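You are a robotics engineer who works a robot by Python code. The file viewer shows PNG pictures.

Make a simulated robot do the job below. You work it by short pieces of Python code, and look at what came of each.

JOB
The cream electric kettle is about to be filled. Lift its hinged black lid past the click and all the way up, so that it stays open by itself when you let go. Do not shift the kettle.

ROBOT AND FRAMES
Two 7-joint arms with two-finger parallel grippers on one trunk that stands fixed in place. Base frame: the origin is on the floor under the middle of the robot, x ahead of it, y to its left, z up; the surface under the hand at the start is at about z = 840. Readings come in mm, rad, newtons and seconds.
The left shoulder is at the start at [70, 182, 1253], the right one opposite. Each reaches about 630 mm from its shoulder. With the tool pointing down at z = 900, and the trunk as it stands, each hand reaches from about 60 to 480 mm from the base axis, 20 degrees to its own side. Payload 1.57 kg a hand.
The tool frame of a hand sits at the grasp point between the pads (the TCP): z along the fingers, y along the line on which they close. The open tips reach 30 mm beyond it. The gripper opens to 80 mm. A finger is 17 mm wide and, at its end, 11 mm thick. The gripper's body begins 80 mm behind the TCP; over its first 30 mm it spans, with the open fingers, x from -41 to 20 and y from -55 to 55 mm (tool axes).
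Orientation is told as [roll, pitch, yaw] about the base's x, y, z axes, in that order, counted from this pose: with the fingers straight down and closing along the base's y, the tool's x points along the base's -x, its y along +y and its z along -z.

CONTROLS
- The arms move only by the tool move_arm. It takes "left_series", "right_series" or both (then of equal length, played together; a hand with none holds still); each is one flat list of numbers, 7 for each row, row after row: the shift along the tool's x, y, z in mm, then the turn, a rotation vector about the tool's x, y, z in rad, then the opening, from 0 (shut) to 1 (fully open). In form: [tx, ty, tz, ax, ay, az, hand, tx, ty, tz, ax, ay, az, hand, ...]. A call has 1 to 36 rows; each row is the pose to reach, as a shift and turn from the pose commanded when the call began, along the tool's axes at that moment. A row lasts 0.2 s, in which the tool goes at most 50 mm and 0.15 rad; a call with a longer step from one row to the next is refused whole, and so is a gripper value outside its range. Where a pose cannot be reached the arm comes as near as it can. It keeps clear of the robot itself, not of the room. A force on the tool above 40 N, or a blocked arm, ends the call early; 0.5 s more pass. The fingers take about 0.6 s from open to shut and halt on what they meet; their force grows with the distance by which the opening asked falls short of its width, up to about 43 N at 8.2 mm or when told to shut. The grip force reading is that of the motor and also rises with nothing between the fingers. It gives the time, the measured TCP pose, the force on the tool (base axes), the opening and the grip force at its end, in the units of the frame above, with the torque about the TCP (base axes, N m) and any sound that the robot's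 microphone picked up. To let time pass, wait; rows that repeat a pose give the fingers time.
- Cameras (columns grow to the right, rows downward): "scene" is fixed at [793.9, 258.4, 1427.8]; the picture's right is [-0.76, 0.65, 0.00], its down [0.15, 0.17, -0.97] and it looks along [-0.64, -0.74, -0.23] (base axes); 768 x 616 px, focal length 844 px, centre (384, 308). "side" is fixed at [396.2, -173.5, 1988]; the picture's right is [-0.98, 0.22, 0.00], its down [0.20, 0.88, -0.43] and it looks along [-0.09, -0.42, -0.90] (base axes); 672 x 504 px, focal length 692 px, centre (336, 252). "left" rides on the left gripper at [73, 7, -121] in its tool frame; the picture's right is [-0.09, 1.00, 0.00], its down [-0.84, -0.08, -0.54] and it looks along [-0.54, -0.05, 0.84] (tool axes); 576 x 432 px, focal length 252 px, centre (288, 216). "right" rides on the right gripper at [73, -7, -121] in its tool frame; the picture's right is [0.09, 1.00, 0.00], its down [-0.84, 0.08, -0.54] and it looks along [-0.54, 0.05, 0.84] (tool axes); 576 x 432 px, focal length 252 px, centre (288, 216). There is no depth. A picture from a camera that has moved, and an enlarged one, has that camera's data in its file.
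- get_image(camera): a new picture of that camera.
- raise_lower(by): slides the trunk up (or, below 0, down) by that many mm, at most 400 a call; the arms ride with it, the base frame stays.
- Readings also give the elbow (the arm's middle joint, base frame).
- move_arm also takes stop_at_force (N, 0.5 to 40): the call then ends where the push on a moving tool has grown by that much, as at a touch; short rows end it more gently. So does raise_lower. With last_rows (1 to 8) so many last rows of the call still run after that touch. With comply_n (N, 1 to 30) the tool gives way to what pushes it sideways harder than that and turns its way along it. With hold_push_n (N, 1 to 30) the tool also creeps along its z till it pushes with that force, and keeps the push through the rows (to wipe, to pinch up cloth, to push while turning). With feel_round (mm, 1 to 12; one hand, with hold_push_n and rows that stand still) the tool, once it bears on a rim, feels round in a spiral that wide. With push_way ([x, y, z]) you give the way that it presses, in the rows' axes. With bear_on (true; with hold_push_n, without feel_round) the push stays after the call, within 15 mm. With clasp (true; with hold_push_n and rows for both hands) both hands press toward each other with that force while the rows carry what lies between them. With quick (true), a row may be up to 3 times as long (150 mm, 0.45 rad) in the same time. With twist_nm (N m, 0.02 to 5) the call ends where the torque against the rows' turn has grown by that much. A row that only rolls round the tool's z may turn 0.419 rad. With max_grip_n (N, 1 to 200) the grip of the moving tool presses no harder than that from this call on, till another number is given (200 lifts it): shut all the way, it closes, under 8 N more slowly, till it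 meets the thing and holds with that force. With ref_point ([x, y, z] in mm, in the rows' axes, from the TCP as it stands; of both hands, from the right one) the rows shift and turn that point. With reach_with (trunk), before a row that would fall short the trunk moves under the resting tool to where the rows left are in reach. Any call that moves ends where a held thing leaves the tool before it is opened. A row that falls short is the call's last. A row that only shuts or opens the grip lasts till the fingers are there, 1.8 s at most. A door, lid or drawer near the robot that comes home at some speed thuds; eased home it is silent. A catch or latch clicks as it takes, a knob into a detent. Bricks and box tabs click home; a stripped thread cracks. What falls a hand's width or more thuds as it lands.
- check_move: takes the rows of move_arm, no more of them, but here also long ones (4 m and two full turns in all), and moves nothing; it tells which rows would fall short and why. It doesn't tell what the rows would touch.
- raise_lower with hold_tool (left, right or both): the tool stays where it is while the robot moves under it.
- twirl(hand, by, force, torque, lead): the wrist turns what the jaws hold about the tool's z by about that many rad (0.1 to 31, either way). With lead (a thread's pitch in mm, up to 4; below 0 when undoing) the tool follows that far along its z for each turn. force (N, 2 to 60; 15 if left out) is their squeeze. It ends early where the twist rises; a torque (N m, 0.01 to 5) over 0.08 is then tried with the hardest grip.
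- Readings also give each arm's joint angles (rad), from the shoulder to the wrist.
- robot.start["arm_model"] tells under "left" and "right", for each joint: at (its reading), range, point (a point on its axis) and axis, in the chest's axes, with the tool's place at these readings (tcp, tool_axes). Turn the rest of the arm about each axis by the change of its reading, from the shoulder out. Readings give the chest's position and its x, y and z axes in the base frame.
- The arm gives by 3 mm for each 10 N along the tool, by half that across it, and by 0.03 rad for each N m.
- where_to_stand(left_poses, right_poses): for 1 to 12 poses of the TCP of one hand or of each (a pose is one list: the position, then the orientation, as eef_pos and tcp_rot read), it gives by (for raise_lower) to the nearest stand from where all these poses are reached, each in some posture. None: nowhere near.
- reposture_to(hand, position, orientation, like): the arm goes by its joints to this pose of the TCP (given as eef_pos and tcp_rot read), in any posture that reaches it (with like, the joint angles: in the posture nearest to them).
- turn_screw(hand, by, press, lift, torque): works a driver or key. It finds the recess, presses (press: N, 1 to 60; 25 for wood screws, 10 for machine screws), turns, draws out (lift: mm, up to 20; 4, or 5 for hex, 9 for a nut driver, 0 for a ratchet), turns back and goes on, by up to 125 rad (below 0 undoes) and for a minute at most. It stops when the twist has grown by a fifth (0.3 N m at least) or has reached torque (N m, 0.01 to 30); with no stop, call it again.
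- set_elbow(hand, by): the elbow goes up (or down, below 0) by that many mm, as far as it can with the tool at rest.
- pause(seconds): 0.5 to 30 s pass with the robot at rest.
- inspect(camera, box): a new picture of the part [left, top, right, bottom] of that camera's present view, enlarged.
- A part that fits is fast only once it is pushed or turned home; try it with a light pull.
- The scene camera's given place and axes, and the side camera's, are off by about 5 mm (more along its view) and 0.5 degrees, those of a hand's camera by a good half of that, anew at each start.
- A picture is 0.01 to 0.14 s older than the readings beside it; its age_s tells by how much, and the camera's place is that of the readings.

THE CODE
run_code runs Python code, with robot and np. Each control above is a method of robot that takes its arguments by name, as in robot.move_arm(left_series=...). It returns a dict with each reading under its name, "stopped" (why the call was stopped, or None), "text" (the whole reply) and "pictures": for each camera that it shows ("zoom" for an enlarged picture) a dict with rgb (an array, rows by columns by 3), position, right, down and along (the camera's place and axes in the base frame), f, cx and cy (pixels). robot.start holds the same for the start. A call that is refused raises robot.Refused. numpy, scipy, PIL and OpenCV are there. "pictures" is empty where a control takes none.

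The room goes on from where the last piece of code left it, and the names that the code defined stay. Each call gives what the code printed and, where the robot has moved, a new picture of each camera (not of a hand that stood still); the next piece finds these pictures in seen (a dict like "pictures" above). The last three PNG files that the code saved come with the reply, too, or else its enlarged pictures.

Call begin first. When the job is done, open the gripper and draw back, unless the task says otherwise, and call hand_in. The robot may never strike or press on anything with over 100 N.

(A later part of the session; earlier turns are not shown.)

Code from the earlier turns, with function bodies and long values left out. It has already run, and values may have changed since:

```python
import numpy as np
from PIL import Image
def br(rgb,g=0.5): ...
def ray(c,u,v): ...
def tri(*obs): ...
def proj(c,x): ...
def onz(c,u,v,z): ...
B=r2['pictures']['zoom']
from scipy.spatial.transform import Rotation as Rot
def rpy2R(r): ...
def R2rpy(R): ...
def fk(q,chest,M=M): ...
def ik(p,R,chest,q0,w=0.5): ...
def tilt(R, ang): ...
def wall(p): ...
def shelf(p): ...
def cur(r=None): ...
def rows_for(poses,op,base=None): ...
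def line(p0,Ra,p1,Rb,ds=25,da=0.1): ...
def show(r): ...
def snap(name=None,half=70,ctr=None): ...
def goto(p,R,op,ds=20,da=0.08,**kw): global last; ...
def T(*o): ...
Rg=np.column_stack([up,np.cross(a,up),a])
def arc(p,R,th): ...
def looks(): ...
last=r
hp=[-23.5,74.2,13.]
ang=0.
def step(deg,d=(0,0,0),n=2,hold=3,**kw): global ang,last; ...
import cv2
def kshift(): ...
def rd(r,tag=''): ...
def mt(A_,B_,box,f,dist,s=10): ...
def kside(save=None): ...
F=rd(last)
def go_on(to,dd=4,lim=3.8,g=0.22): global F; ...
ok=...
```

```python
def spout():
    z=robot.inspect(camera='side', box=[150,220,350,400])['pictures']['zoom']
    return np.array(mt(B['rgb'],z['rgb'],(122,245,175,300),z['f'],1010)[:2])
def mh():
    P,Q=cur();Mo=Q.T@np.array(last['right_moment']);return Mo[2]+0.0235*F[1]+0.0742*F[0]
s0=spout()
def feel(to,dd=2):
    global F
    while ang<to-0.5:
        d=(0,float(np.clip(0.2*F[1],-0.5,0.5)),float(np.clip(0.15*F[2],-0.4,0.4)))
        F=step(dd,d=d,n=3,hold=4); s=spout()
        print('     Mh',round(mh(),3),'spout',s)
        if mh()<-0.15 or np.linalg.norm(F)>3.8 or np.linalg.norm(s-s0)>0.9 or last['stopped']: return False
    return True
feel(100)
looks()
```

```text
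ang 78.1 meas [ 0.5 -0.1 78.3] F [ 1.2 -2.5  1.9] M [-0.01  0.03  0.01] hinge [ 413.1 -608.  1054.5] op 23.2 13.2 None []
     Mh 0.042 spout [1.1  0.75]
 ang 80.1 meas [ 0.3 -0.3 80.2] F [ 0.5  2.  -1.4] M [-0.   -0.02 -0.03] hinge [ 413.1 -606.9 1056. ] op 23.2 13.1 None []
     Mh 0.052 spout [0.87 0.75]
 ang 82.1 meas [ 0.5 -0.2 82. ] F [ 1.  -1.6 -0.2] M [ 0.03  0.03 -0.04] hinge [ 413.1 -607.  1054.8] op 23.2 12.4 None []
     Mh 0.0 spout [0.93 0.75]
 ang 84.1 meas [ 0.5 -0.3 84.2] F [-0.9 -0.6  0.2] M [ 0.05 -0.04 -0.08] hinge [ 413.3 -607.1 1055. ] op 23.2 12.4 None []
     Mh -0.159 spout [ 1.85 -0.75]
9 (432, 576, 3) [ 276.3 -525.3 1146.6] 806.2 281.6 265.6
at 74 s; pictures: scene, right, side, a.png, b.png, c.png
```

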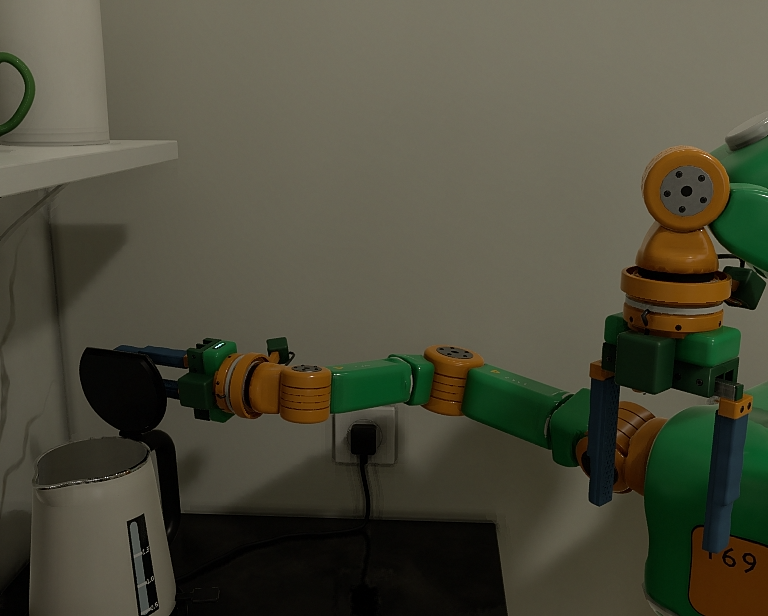

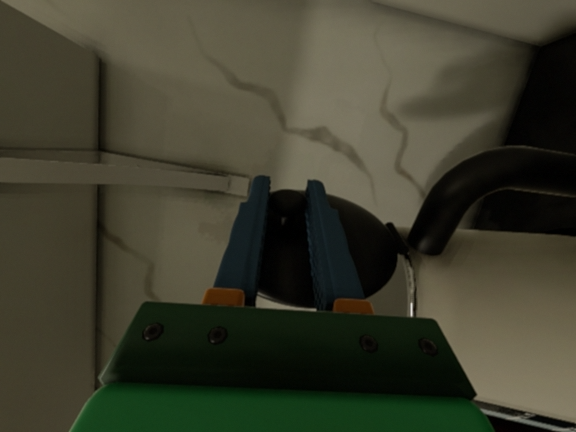

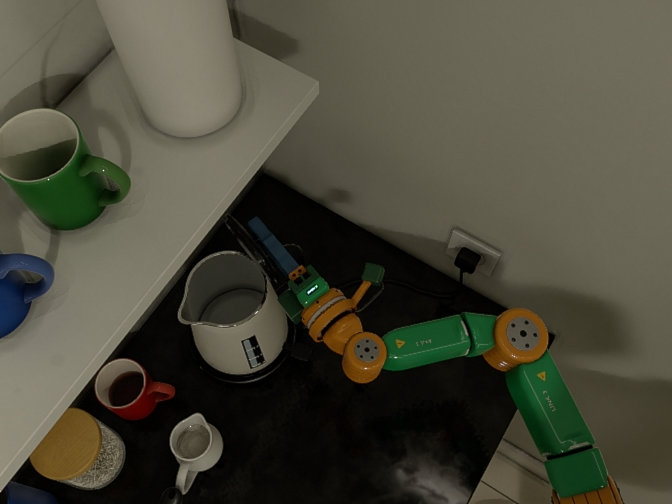

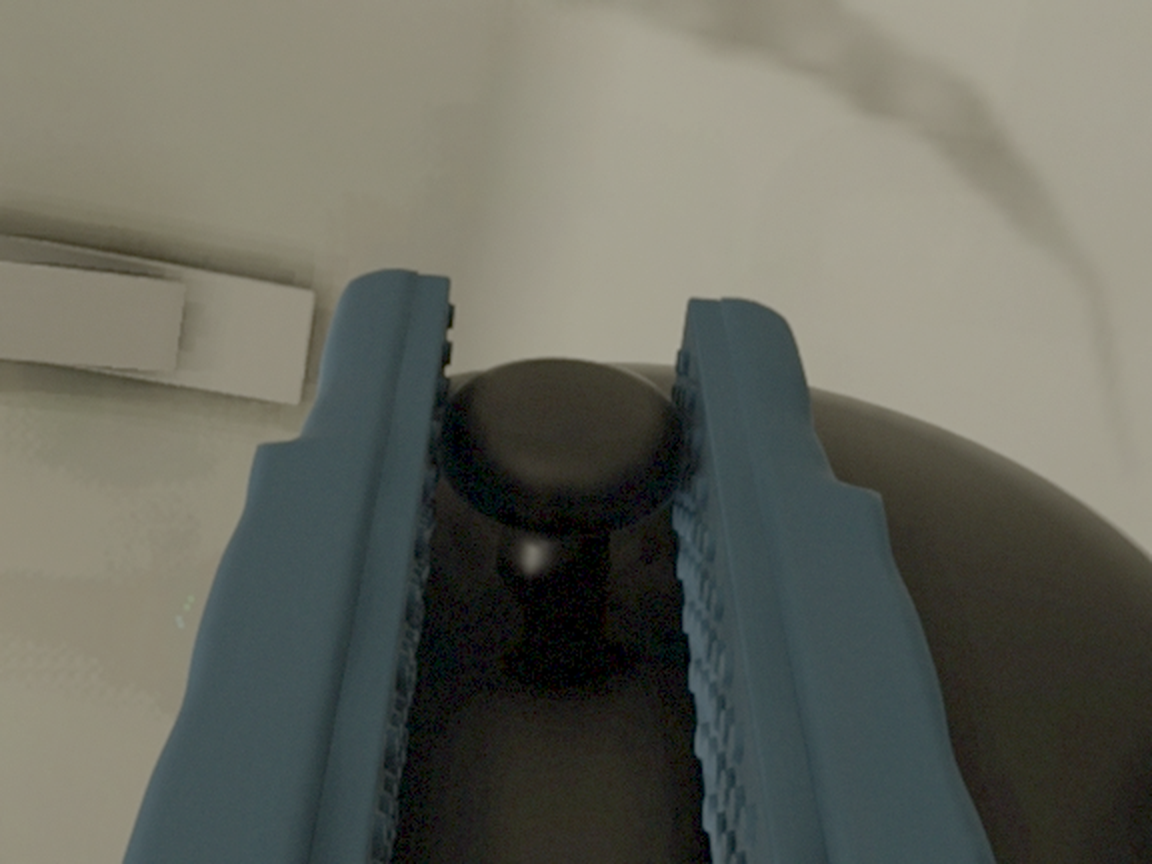

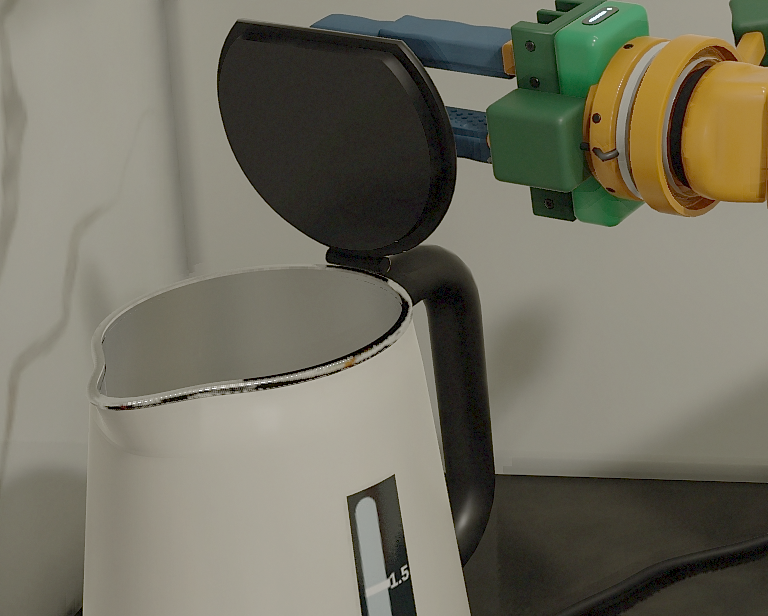

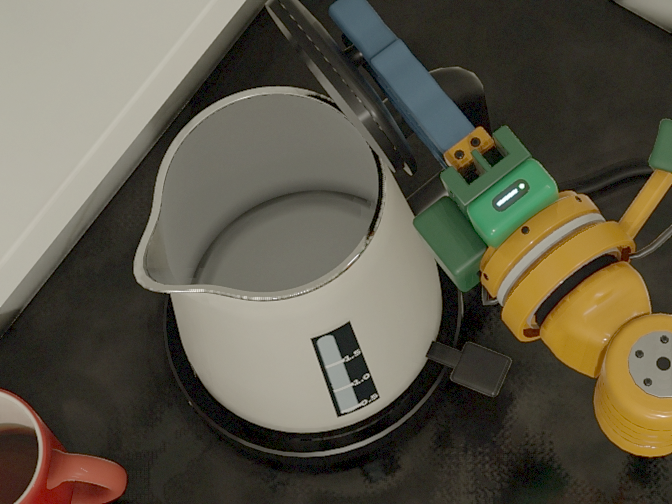

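```python
print([k for k in last.keys()])
base_keys=set(['time_s','trunk travel left (down, up)','chest position','chest axes'])
def rd(r,tag=''):
    P,Q=cur(r);F=Q.T@(np.array(r.get('right_mean force',r['right_contact_force'])));Mo=Q.T@(np.array(r['right_moment']))
    th=np.degrees(Rot.from_matrix(Rg.T@Q).as_rotvec())
    extra=[l for l in r['text'].split('\n') if not (l.split(':')[0] in base_keys or l.startswith('left_') or l.startswith('right_') or l.startswith('right joints allow'))]
    print(tag,'ang',round(ang,1),'meas',th[2].round(1),'F',F.round(1),'Mh',round(Mo[2]+0.0235*F[1]+0.0742*F[0],3),'hinge',(P+Q@hp).round(1),'op',r['right_opening'],r['stopped'],extra)
    return F
for dd in (-2,-3,-3,-4,-4,-4,4,4,4,3,3):
    d=(0,float(np.clip(0.12*F[1],-0.4,0.4)),float(np.clip(0.1*F[2],-0.3,0.3)))
    F=step(dd,d=d,n=3,hold=5);print('    spout',spout())
    if np.linalg.norm(F)>4.5: break
```

```text
['stopped', 'text', 'time_s', 'left_eef_pos', 'left_tcp_rot', 'left_contact_force', 'left_mean force', 'left_moment', 'left_opening', 'left_grip_force', 'left_joint angles', 'left_elbow', 'right_eef_pos', 'right_tcp_rot', 'right_contact_force', 'right_mean force', 'right_moment', 'right_opening', 'right_grip_force', 'right_joint angles', 'right_elbow', "right joints allow a turn about the tool's z of", 'trunk travel left (down, up)', 'chest position', 'chest axes', 'pictures']
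 ang 82.1 meas 82.4 F [-1.5  1.3 -1.4] Mh -0.059 hinge [ 413.7 -608.2 1054.7] op 23.2 None []
    spout [2.2  0.81]
 ang 79.1 meas 79.3 F [ 0.1 -0.8  0.8] Mh 0.018 hinge [ 414.  -608.4 1053.4] op 23.2 None []
    spout [2.32 1.33]
 ang 76.1 meas 76.5 F [-0.7  1.5 -0.7] Mh 0.065 hinge [ 413.6 -608.4 1056.6] op 23.2 None []
    spout [2.32 1.22]
 ang 72.1 meas 72.4 F [-0.3  0.3  0.6] Mh -0.015 hinge [ 414.4 -607.2 1055.4] op 23.2 None []
    spout [2.32 1.33]
 ang 68.1 meas 68.3 F [ 0.7 -2.4  0.3] Mh -0.02 hinge [ 413.7 -607.8 1053.7] op 23.2 None []
    spout [2.32 1.27]
 ang 64.1 meas 64.4 F [-0.7  1.7 -1.2] Mh -0.023 hinge [ 413.1 -607.6 1052.9] op 23.2 None []
    spout [2.26 1.27]
 ang 68.1 meas 68.2 F [-0.2  0.8 -0.6] Mh -0.052 hinge [ 414.1 -606.  1054.5] op 23.2 None []
    spout [2.32 1.27]
 ang 72.1 meas 72.2 F [-0.1  0.3 -0.2] Mh -0.012 hinge [ 413.1 -607.6 1054.3] op 23.2 None []
    spout [2.32 1.27]
 ang 76.1 meas 76.4 F [-0.2 -0.6  1.8] Mh 0.016 hinge [ 413.2 -607.4 1054.7] op 23.2 None []
    spout [2.43 1.22]
 ang 79.1 meas 79.0 F [0.5 0.  1.4] Mh -0.019 hinge [ 413.5 -607.3 1054.8] op 23.2 None []
    spout [2.37 1.22]
 ang 82.1 meas 82.0 F [0.4 0.7 0.8] Mh 0.03 hinge [ 411.8 -607.4 1054.3] op 23.2 None []
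    spout [2.37 1.22]
at 94 s; pictures: scene, side, 139_zoom.png, 141_zoom.png, 143_zoom.png
```

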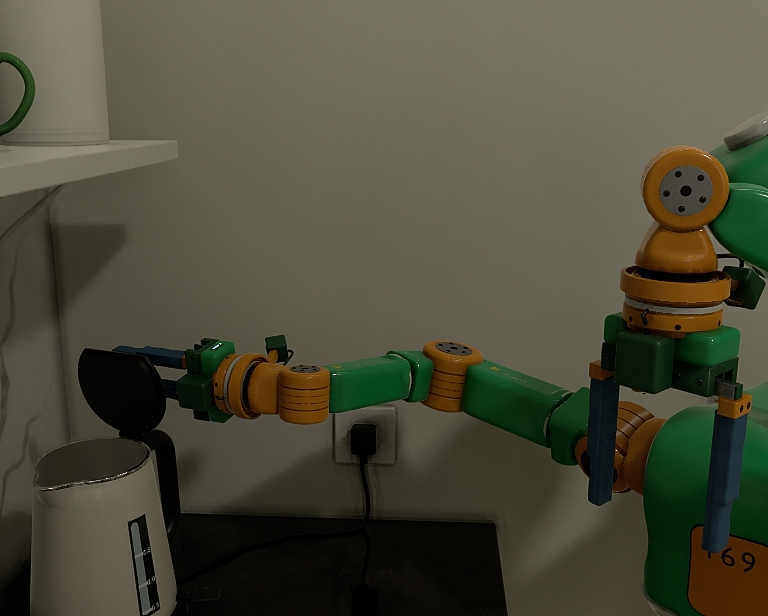

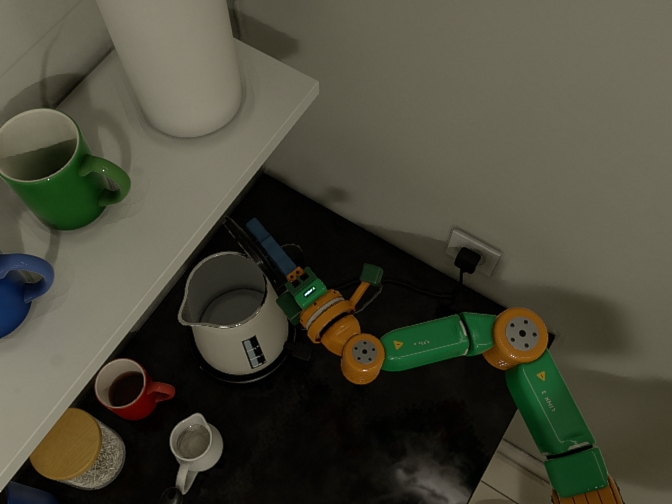

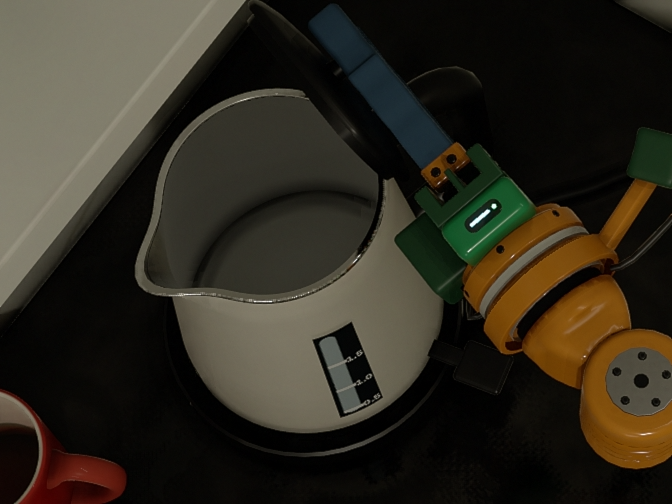

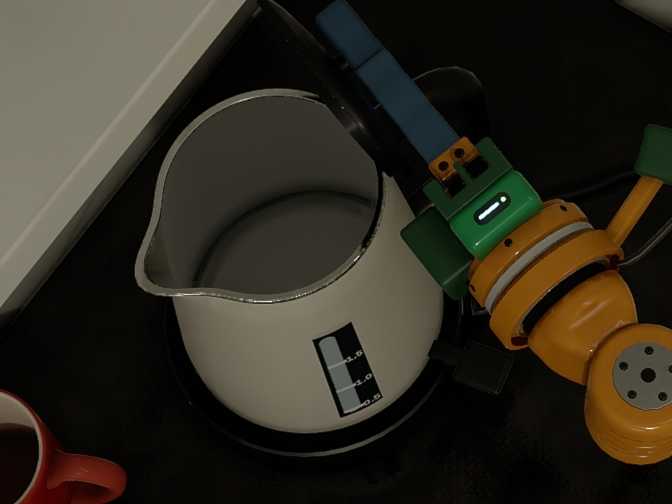

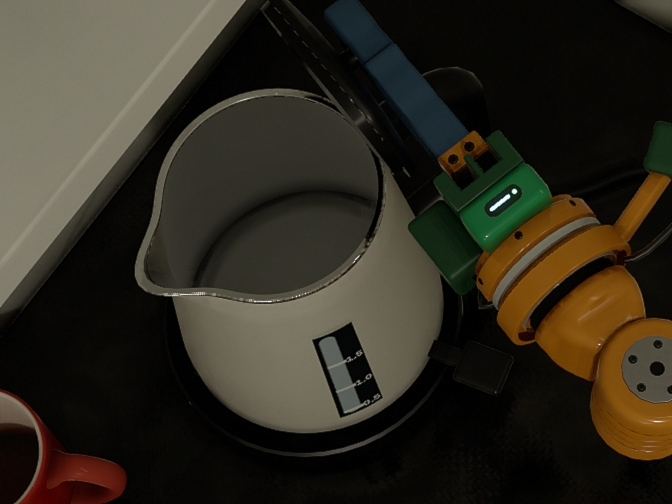

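```python
s0=spout();kside()
for i in range(6):
    dx=float(np.clip(0.35*(F[0]-0.6),-0.7,0.0)) if i>0 else 0
    d=(dx-0.25,float(np.clip(0.12*(F[1]+1.5),-0.4,0.4)),float(np.clip(0.1*F[2],-0.3,0.3)))
    F=step(0.8,d=d,n=2,hold=6); s=spout(); print('    spout',s,np.round(d,2))
    if mh()<-0.33 or np.linalg.norm(s-s0)>2.5 or np.linalg.norm(F)>5: break
kside('a.png');kshift()
```

```text
{'spout': [2.37, 1.22, 0.99], 'handle': [0.81, -0.98, 0.8], 'foot': [1.65, 0.28, 1.0], 'base': [1.54, 0.28, 1.0]}
 ang 82.9 meas 82.8 F [ 0.5 -0.1  1.7] Mh 0.007 hinge [ 413.  -607.6 1054.7] op 23.2 None []
    spout [2.43 1.22] [-0.25  0.26  0.08]
 ang 83.7 meas 83.9 F [-0.9 -0.5  0.6] Mh -0.146 hinge [ 412.7 -607.5 1055.1] op 23.2 None []
    spout [2.89 0.69] [-0.28  0.16  0.17]
 ang 84.5 meas 84.4 F [-0.1 -2.6  1.4] Mh -0.16 hinge [ 413.9 -607.4 1055.2] op 23.2 None []
    spout [2.49 0.75] [-0.77  0.11  0.06]
 ang 85.3 meas 85.5 F [-0.8 -3.4  0.7] Mh -0.176 hinge [ 414.7 -606.9 1055.6] op 23.2 None []
    spout [2.95 0.23] [-0.48 -0.13  0.14]
 ang 86.1 meas 86.4 F [-0.7 -3.1 -0. ] Mh -0.226 hinge [ 415.6 -606.  1056.1] op 23.2 None []
    spout [ 3.42 -0.23] [-0.72 -0.23  0.07]
 ang 86.9 meas 86.7 F [-1.  -2.8  0.6] Mh -0.234 hinge [ 416.2 -605.5 1056.3] op 23.2 None []
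    spout [ 3.36 -0.12] [-0.71 -0.19 -0.  ]
{'spout': [3.36, -0.12, 0.99], 'handle': [2.03, -1.22, 0.64], 'foot': [1.65, -0.34, 1.0], 'base': [0.91, -0.28, 0.99]}
kettle shift mm (right, down, score) [(np.float64(3.19), np.float64(-1.39), 0.98)]
at 104 s; pictures: scene, right, side, a.png
```

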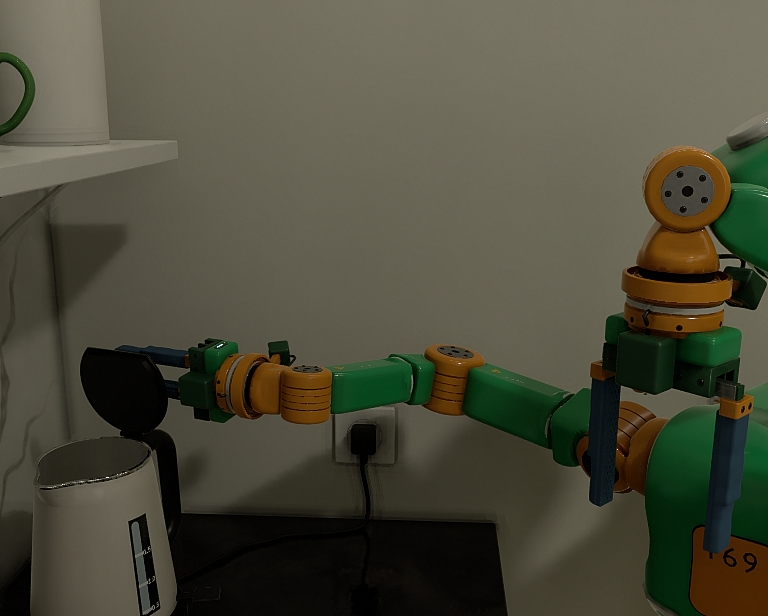

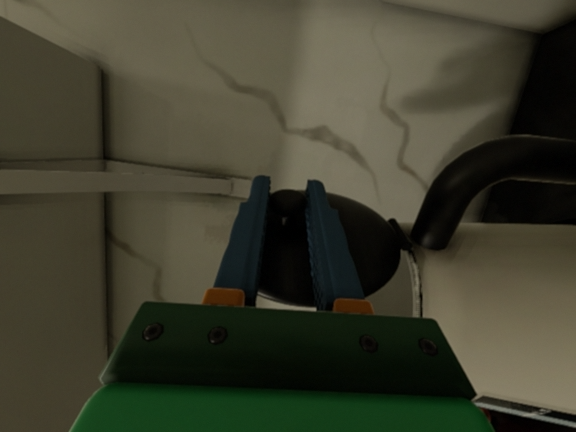

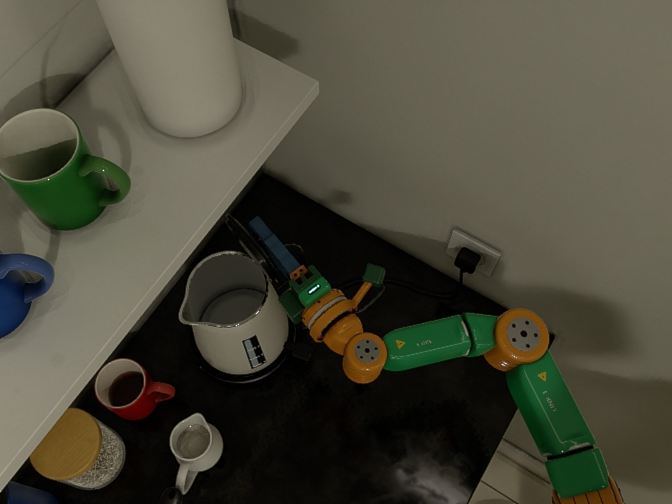

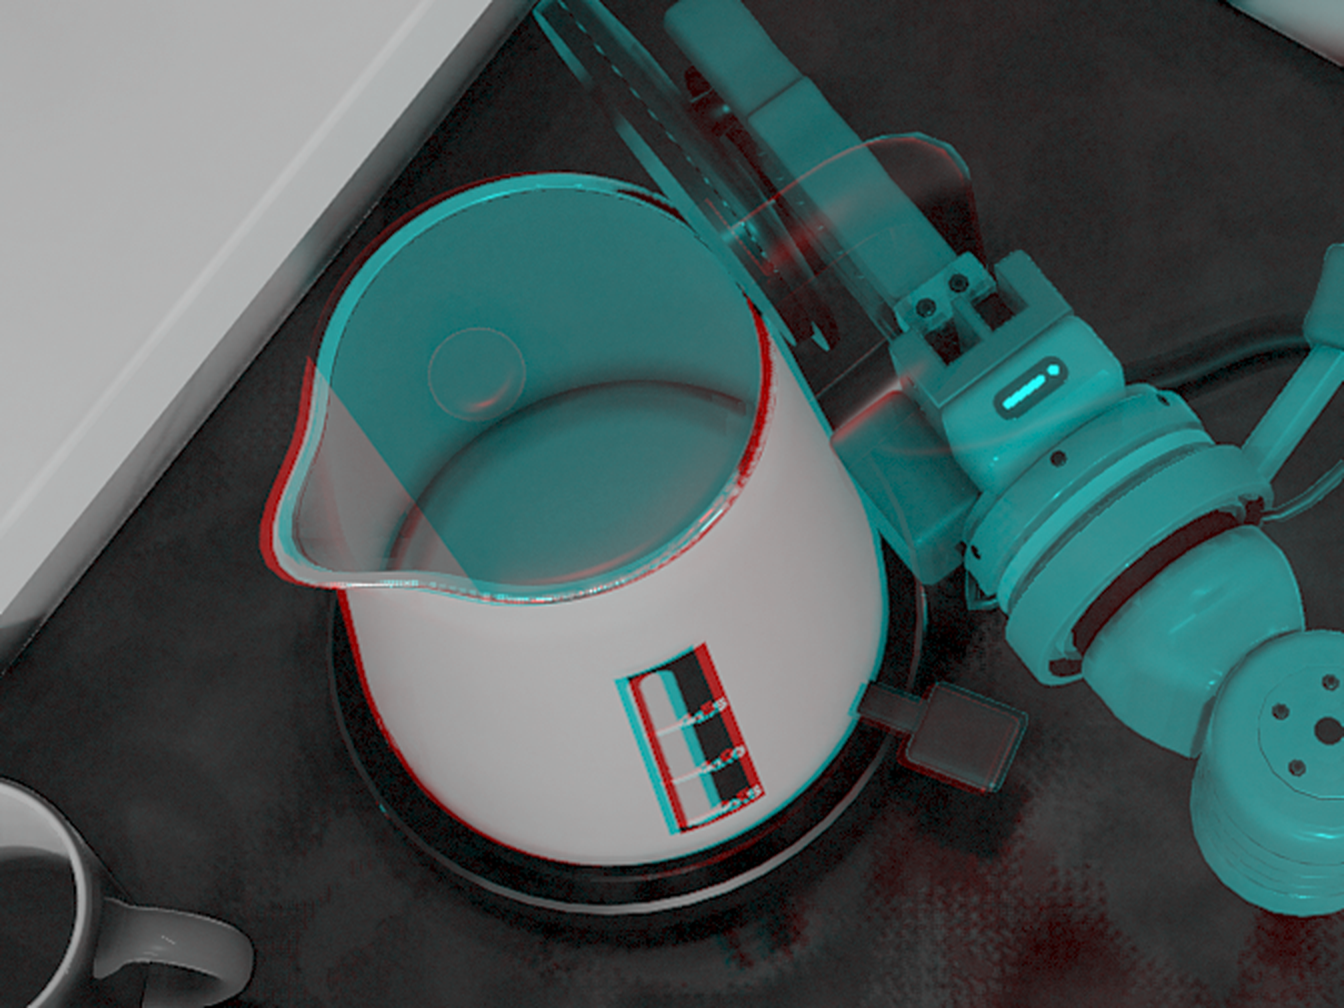

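```python
for i in range(3):
    d=(0,float(np.clip(0.15*F[1],-0.4,0.4)),float(np.clip(0.1*F[2],-0.3,0.3)))
    F=step(-0.8,d=d,n=3,hold=5); s=spout(); print('    spout',s)
    if s[1]>0.95: break
rows=[]
for o in (0.34,0.38,0.42,0.46,0.5,0.5,0.5,0.5): rows+=[0,0,0,0,0,0,o]
last=robot.move_arm(right_series=rows);F=rd(last)
last=robot.pause(seconds=2);F=rd(last)
kside();kshift()
looks()
```

```text
ang 86.1 meas 86.4 F [-1.5 -0.1 -1.5] Mh -0.004 hinge [ 417.5 -605.5 1055.7] op 23.2 None []
    spout [3.07 0.29]
 ang 85.3 meas 85.8 F [-0.9 -2.7  1.2] Mh 0.011 hinge [ 416.3 -606.7 1055.9] op 23.2 None []
    spout [3.01 0.81]
 ang 84.5 meas 84.8 F [-0.   0.5 -0.5] Mh 0.005 hinge [ 414.7 -606.9 1056.3] op 23.2 None []
    spout [2.89 0.81]
 ang 84.5 meas 84.8 F [ 0.1  0.2 -0.2] Mh -0.003 hinge [ 416.2 -606.3 1056.1] op 39.6 None []
 ang 84.5 meas 84.8 F [-0.  -0.1  0. ] Mh 0.007 hinge [ 416.2 -606.3 1056. ] op 39.6 None []
{'spout': [2.95, 0.81, 0.99], 'handle': [1.33, -1.22, 0.73], 'foot': [2.68, 0.34, 1.0], 'base': [0.91, -0.28, 0.99]}
kettle shift mm (right, down, score) [(np.float64(3.38), np.float64(-1.24), 0.98)]
10 (432, 576, 3) [ 279.  -523.2 1145. ] 806.2 291.2 278.4
at 113 s; pictures: scene, right, side, a.png, b.png, c.png
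```

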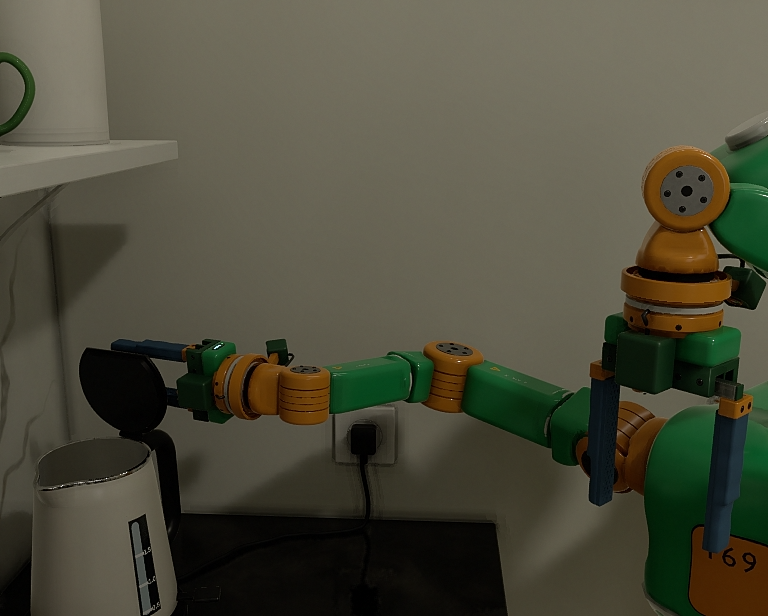

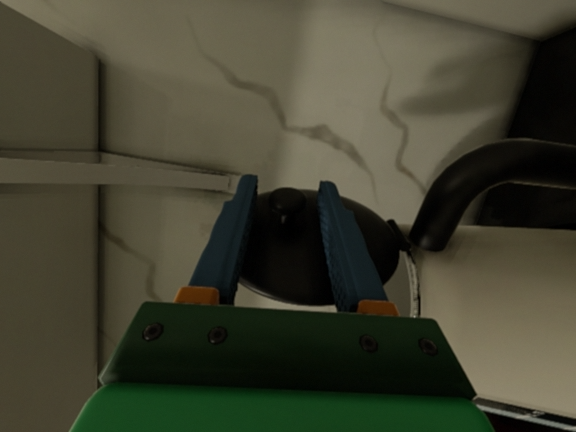

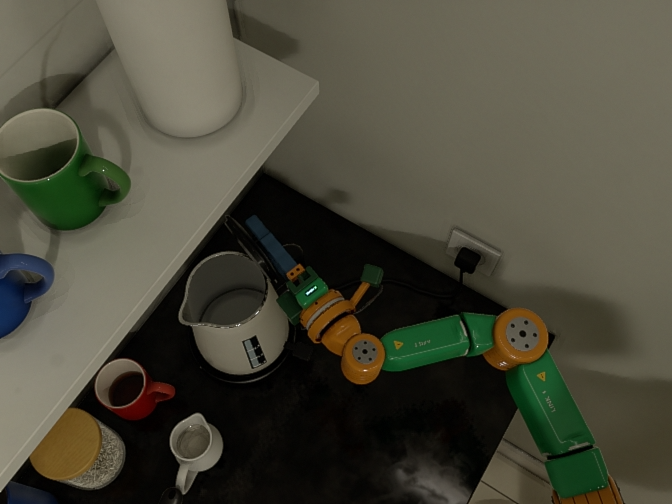

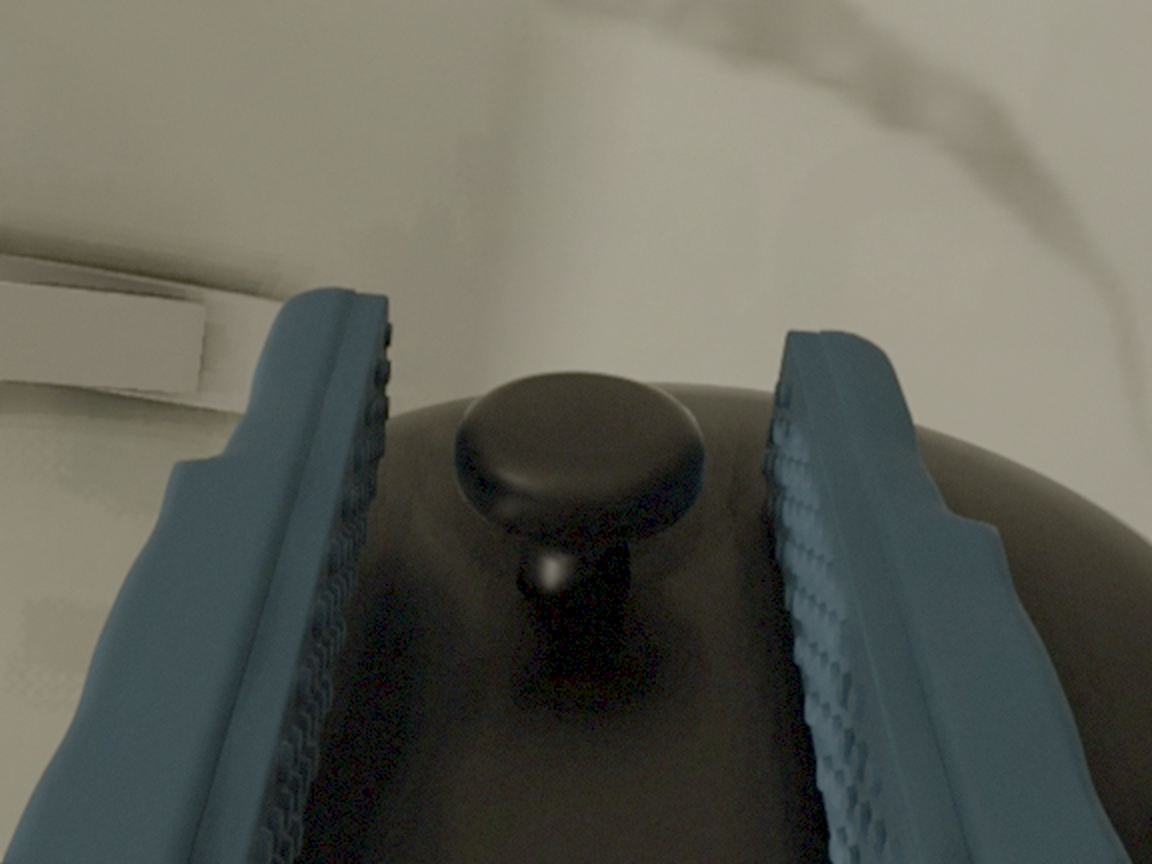

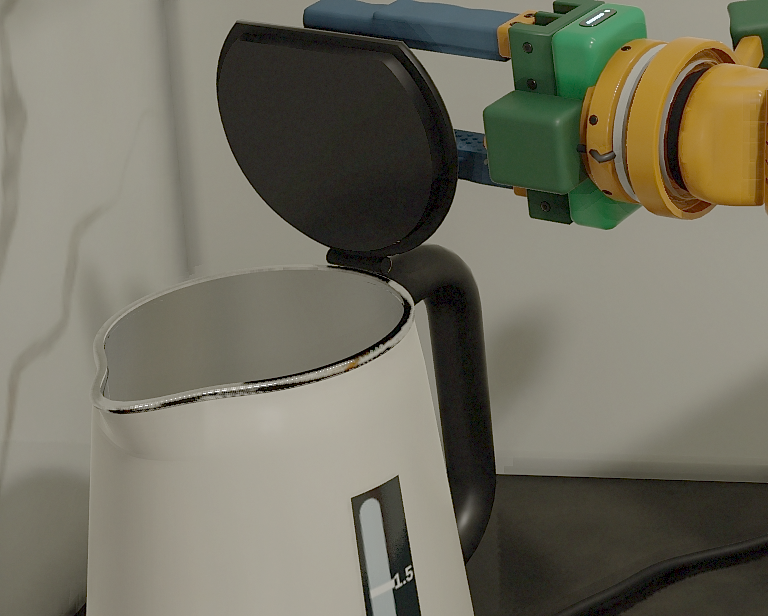

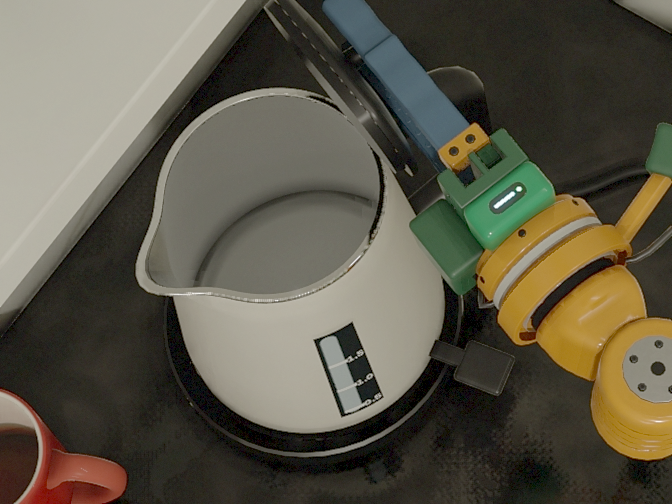

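```python
zb=robot.inspect(camera='scene', box=[0,340,280,565])['pictures']['zoom']
rows=[]
for p in [(4,0,0),(8,0,-2),(12,-1,-10),(14,-2,-25),(15,-4,-45),(15,-7,-65)]: rows+=list(p)+[0,0,0,0.5]
for p in [(15,-12,-85),(15,-18,-105),(15,-24,-120),(15,-24,-120),(15,-24,-120)]: rows+=list(p)+[0,0,0,1.0]
c=robot.check_move(right_series=rows);print(c['text'])
if 'every row' in c['text']:
    last=robot.move_arm(right_series=rows,stop_at_force=4,max_grip_n=200);show(last)
    last=robot.pause(seconds=8);print(last['text'])
    kside();kshift()
    z=robot.inspect(camera='scene', box=[0,340,280,565])['pictures']['zoom'];Image.fromarray(br(z['rgb'])).save('b.png')
    print('lid change',mt(zb['rgb'],z['rgb'],(205,15,290,120),z['f'],950))
    z=robot.inspect(camera='side', box=[140,190,380,400])['pictures']['zoom'];Image.fromarray(br(z['rgb'])).save('c.png')
```

```text
every row is in reach
{'stopped': None, 'time_s': 119.4, 'right_eef_pos': [332.4, -498.4, 1156.6], 'right_tcp_rot': [-1.57, 0.09, 0.445], 'right_contact_force': [-0.1, 0.3, -0.3], 'right_moment': [0.0, 0.01, -0.01], 'right_opening': 79.8, 'right_grip_force': 0.0, 'right_joint angles': [-0.175, 1.449, 0.646, 2.244, 0.11, -1.773, -0.543], 'right_elbow': [84.3, -398.6, 1068.6], 'chest position': [2.2, -2.2, 1084.4]}
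time_s: 127.4
left_eef_pos: [277.5, -24.8, 1160.3]
left_tcp_rot: [-0.001, -0.001, 0.003]
left_contact_force: [-0.2, 0.6, -0.5]
left_mean force: [-0.03, 0.0, 0.02]
left_moment: [-0.02, 0.03, -0.01]
left_opening: 80.0
left_grip_force: 0.1
left_joint angles: [2.672, -0.202, -1.967, 0.731, -0.393, 2.004, -2.157]
left_elbow: [173.2, 118.9, 1265.8]
right_eef_pos: [332.4, -498.4, 1156.5]
right_tcp_rot: [-1.57, 0.09, 0.445]
right_contact_force: [-0.5, 0.0, 0.6]
right_mean force: [0.04, -0.06, -0.07]
right_moment: [0.02, -0.01, -0.01]
right_opening: 79.8
right_grip_force: 0.1
right_joint angles: [-0.175, 1.449, 0.646, 2.244, 0.11, -1.773, -0.543]
right_elbow: [84.3, -398.6, 1068.6]
trunk travel left (down, up): [-720.0, 220.0]
chest position: [2.2, -2.2, 1084.4]
chest axes: [[1.0, 0.0, -0.0016], [0.0, 1.0, 0.0022], [0.0016, -0.0022, 1.0]]
{'spout': [2.95, 0.81, 0.99], 'handle': [1.22, -1.16, 0.98], 'foot': [2.68, 0.34, 1.0], 'base': [0.91, -0.21, 0.99]}
kettle shift mm (right, down, score) [(np.float64(3.38), np.float64(-1.24), 0.98)]
lid change [0.0, 0.0, 1.0]
at 127 s; pictures: scene, right, side, b.png, c.png
```

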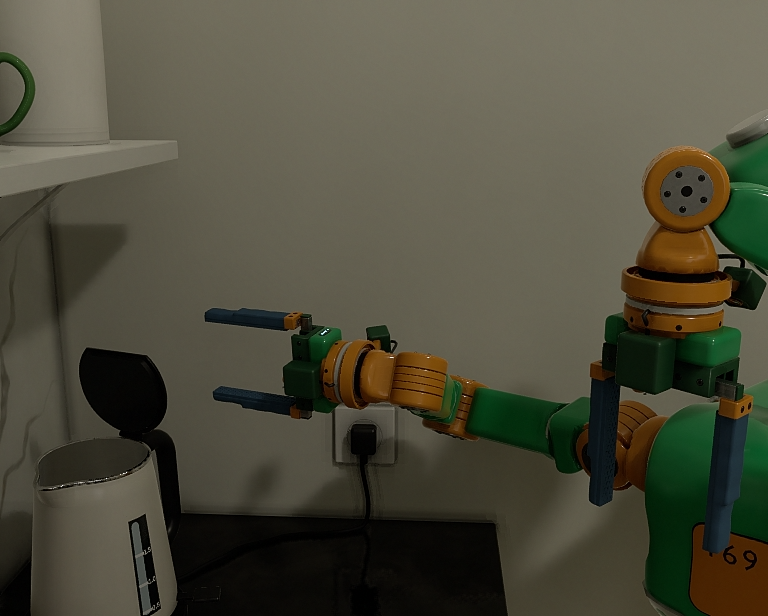

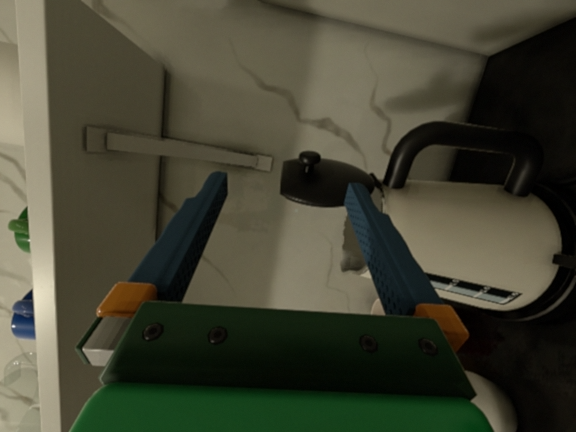

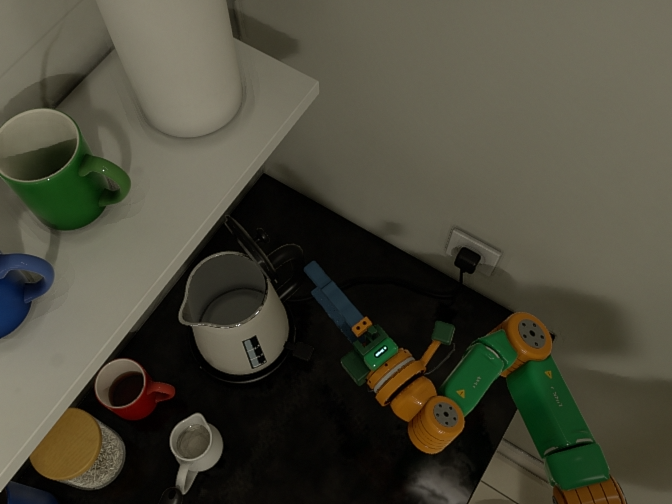

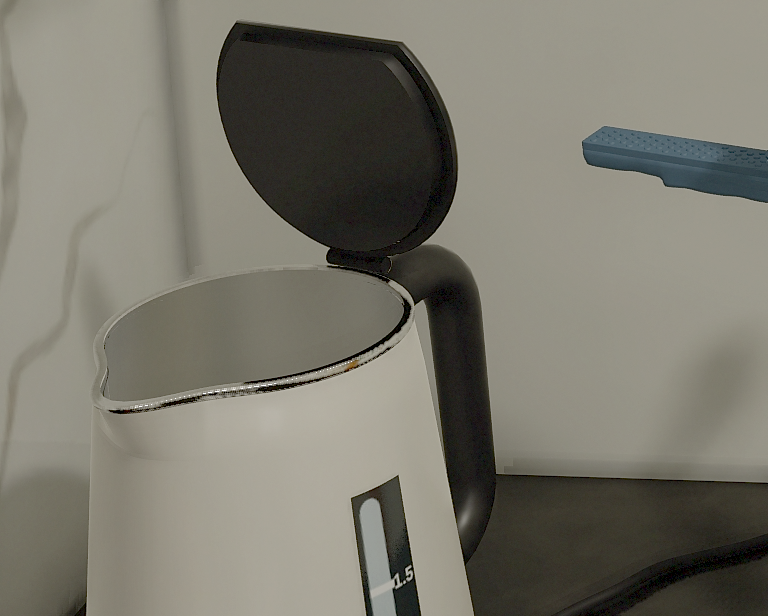

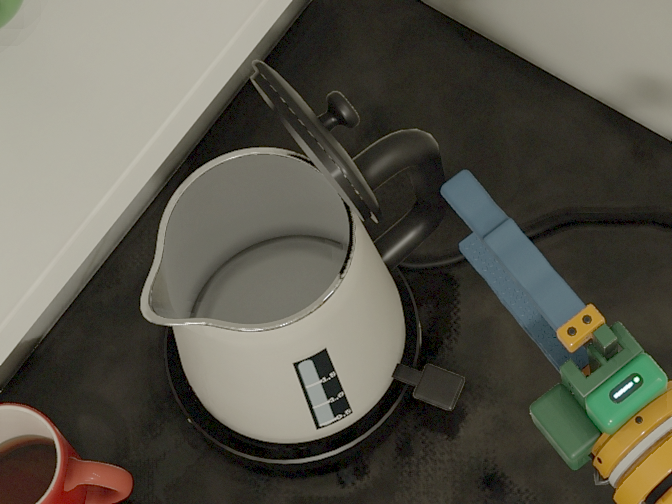

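```python
P,Q=cur();tgt=P+np.array([-25,45,45])
c=robot.check_move(right_series=rows_for(line(P,Q,tgt,Q,12),1.0));print(c['text'])
if 'every row' in c['text']: goto(tgt,Q,1.0,ds=12)
last=robot.pause(seconds=3)
z=robot.inspect(camera='scene', box=[0,340,280,565])['pictures']['zoom'];Image.fromarray(br(z['rgb'])).save('b.png')
print('lid change',mt(zb['rgb'],z['rgb'],(205,15,290,120),z['f'],950));kside()
```

```text
every row is in reach
{'stopped': None, 'time_s': 129.1, 'right_eef_pos': [309.4, -454.2, 1201.3], 'right_tcp_rot': [-1.57, 0.09, 0.445], 'right_contact_force': [0.3, 0.1, -0.9], 'right_moment': [-0.01, -0.01, 0.03], 'right_opening': 79.8, 'right_grip_force': 0.1, 'right_joint angles': [-0.077, 1.677, 0.717, 2.346, 0.374, -2.014, -0.49], 'right_elbow': [89.0, -399.3, 1121.9], 'chest position': [2.0, -1.9, 1084.4]}
lid change [-0.05, 0.05, 1.0]
{'spout': [2.95, 0.81, 0.99], 'handle': [1.22, -1.22, 0.98], 'foot': [2.68, 0.34, 1.0], 'base': [0.84, -0.28, 0.99]}
at 132 s; pictures: scene, right, side, b.png
```

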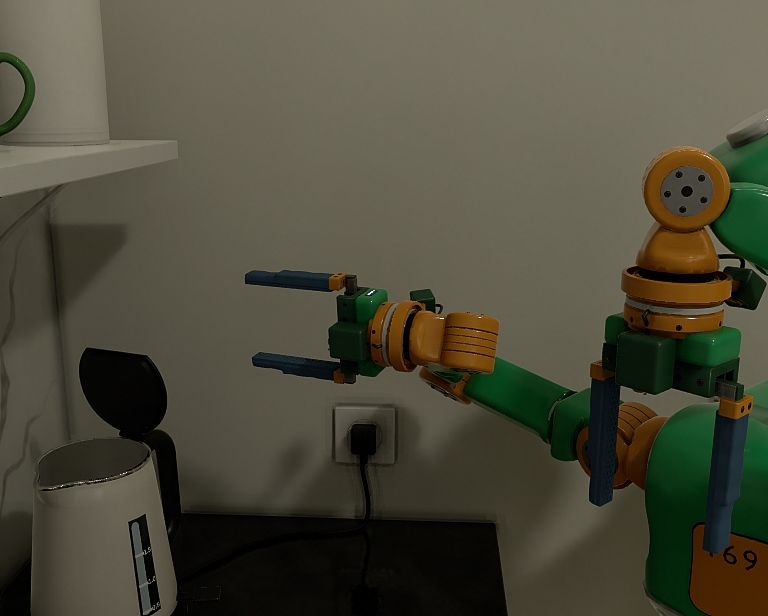

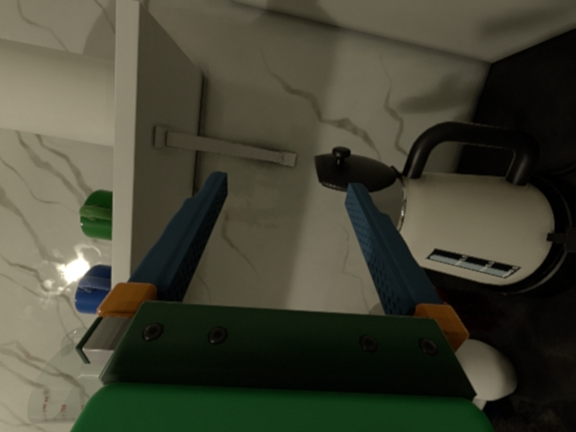

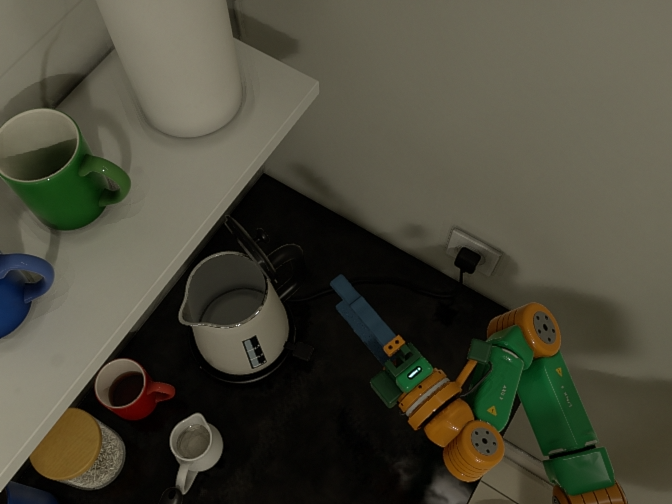

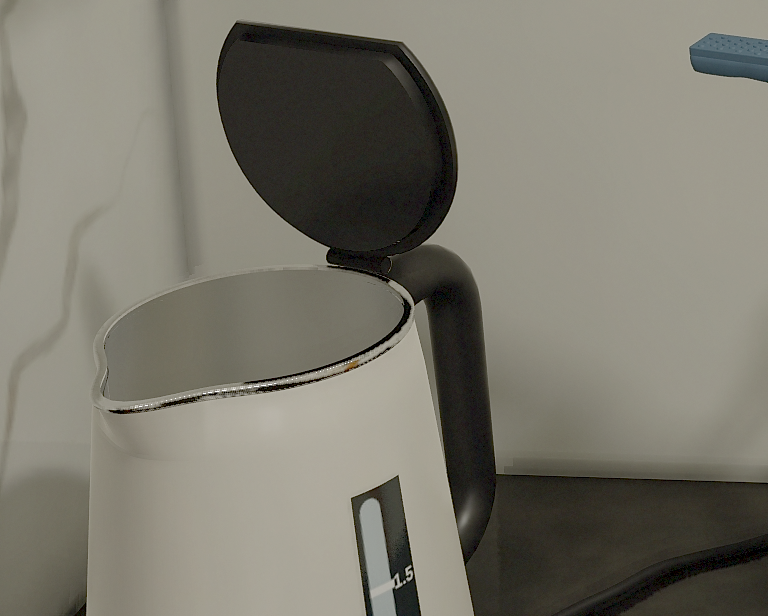

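Request:
hand_in()

```text
Handed in.
```

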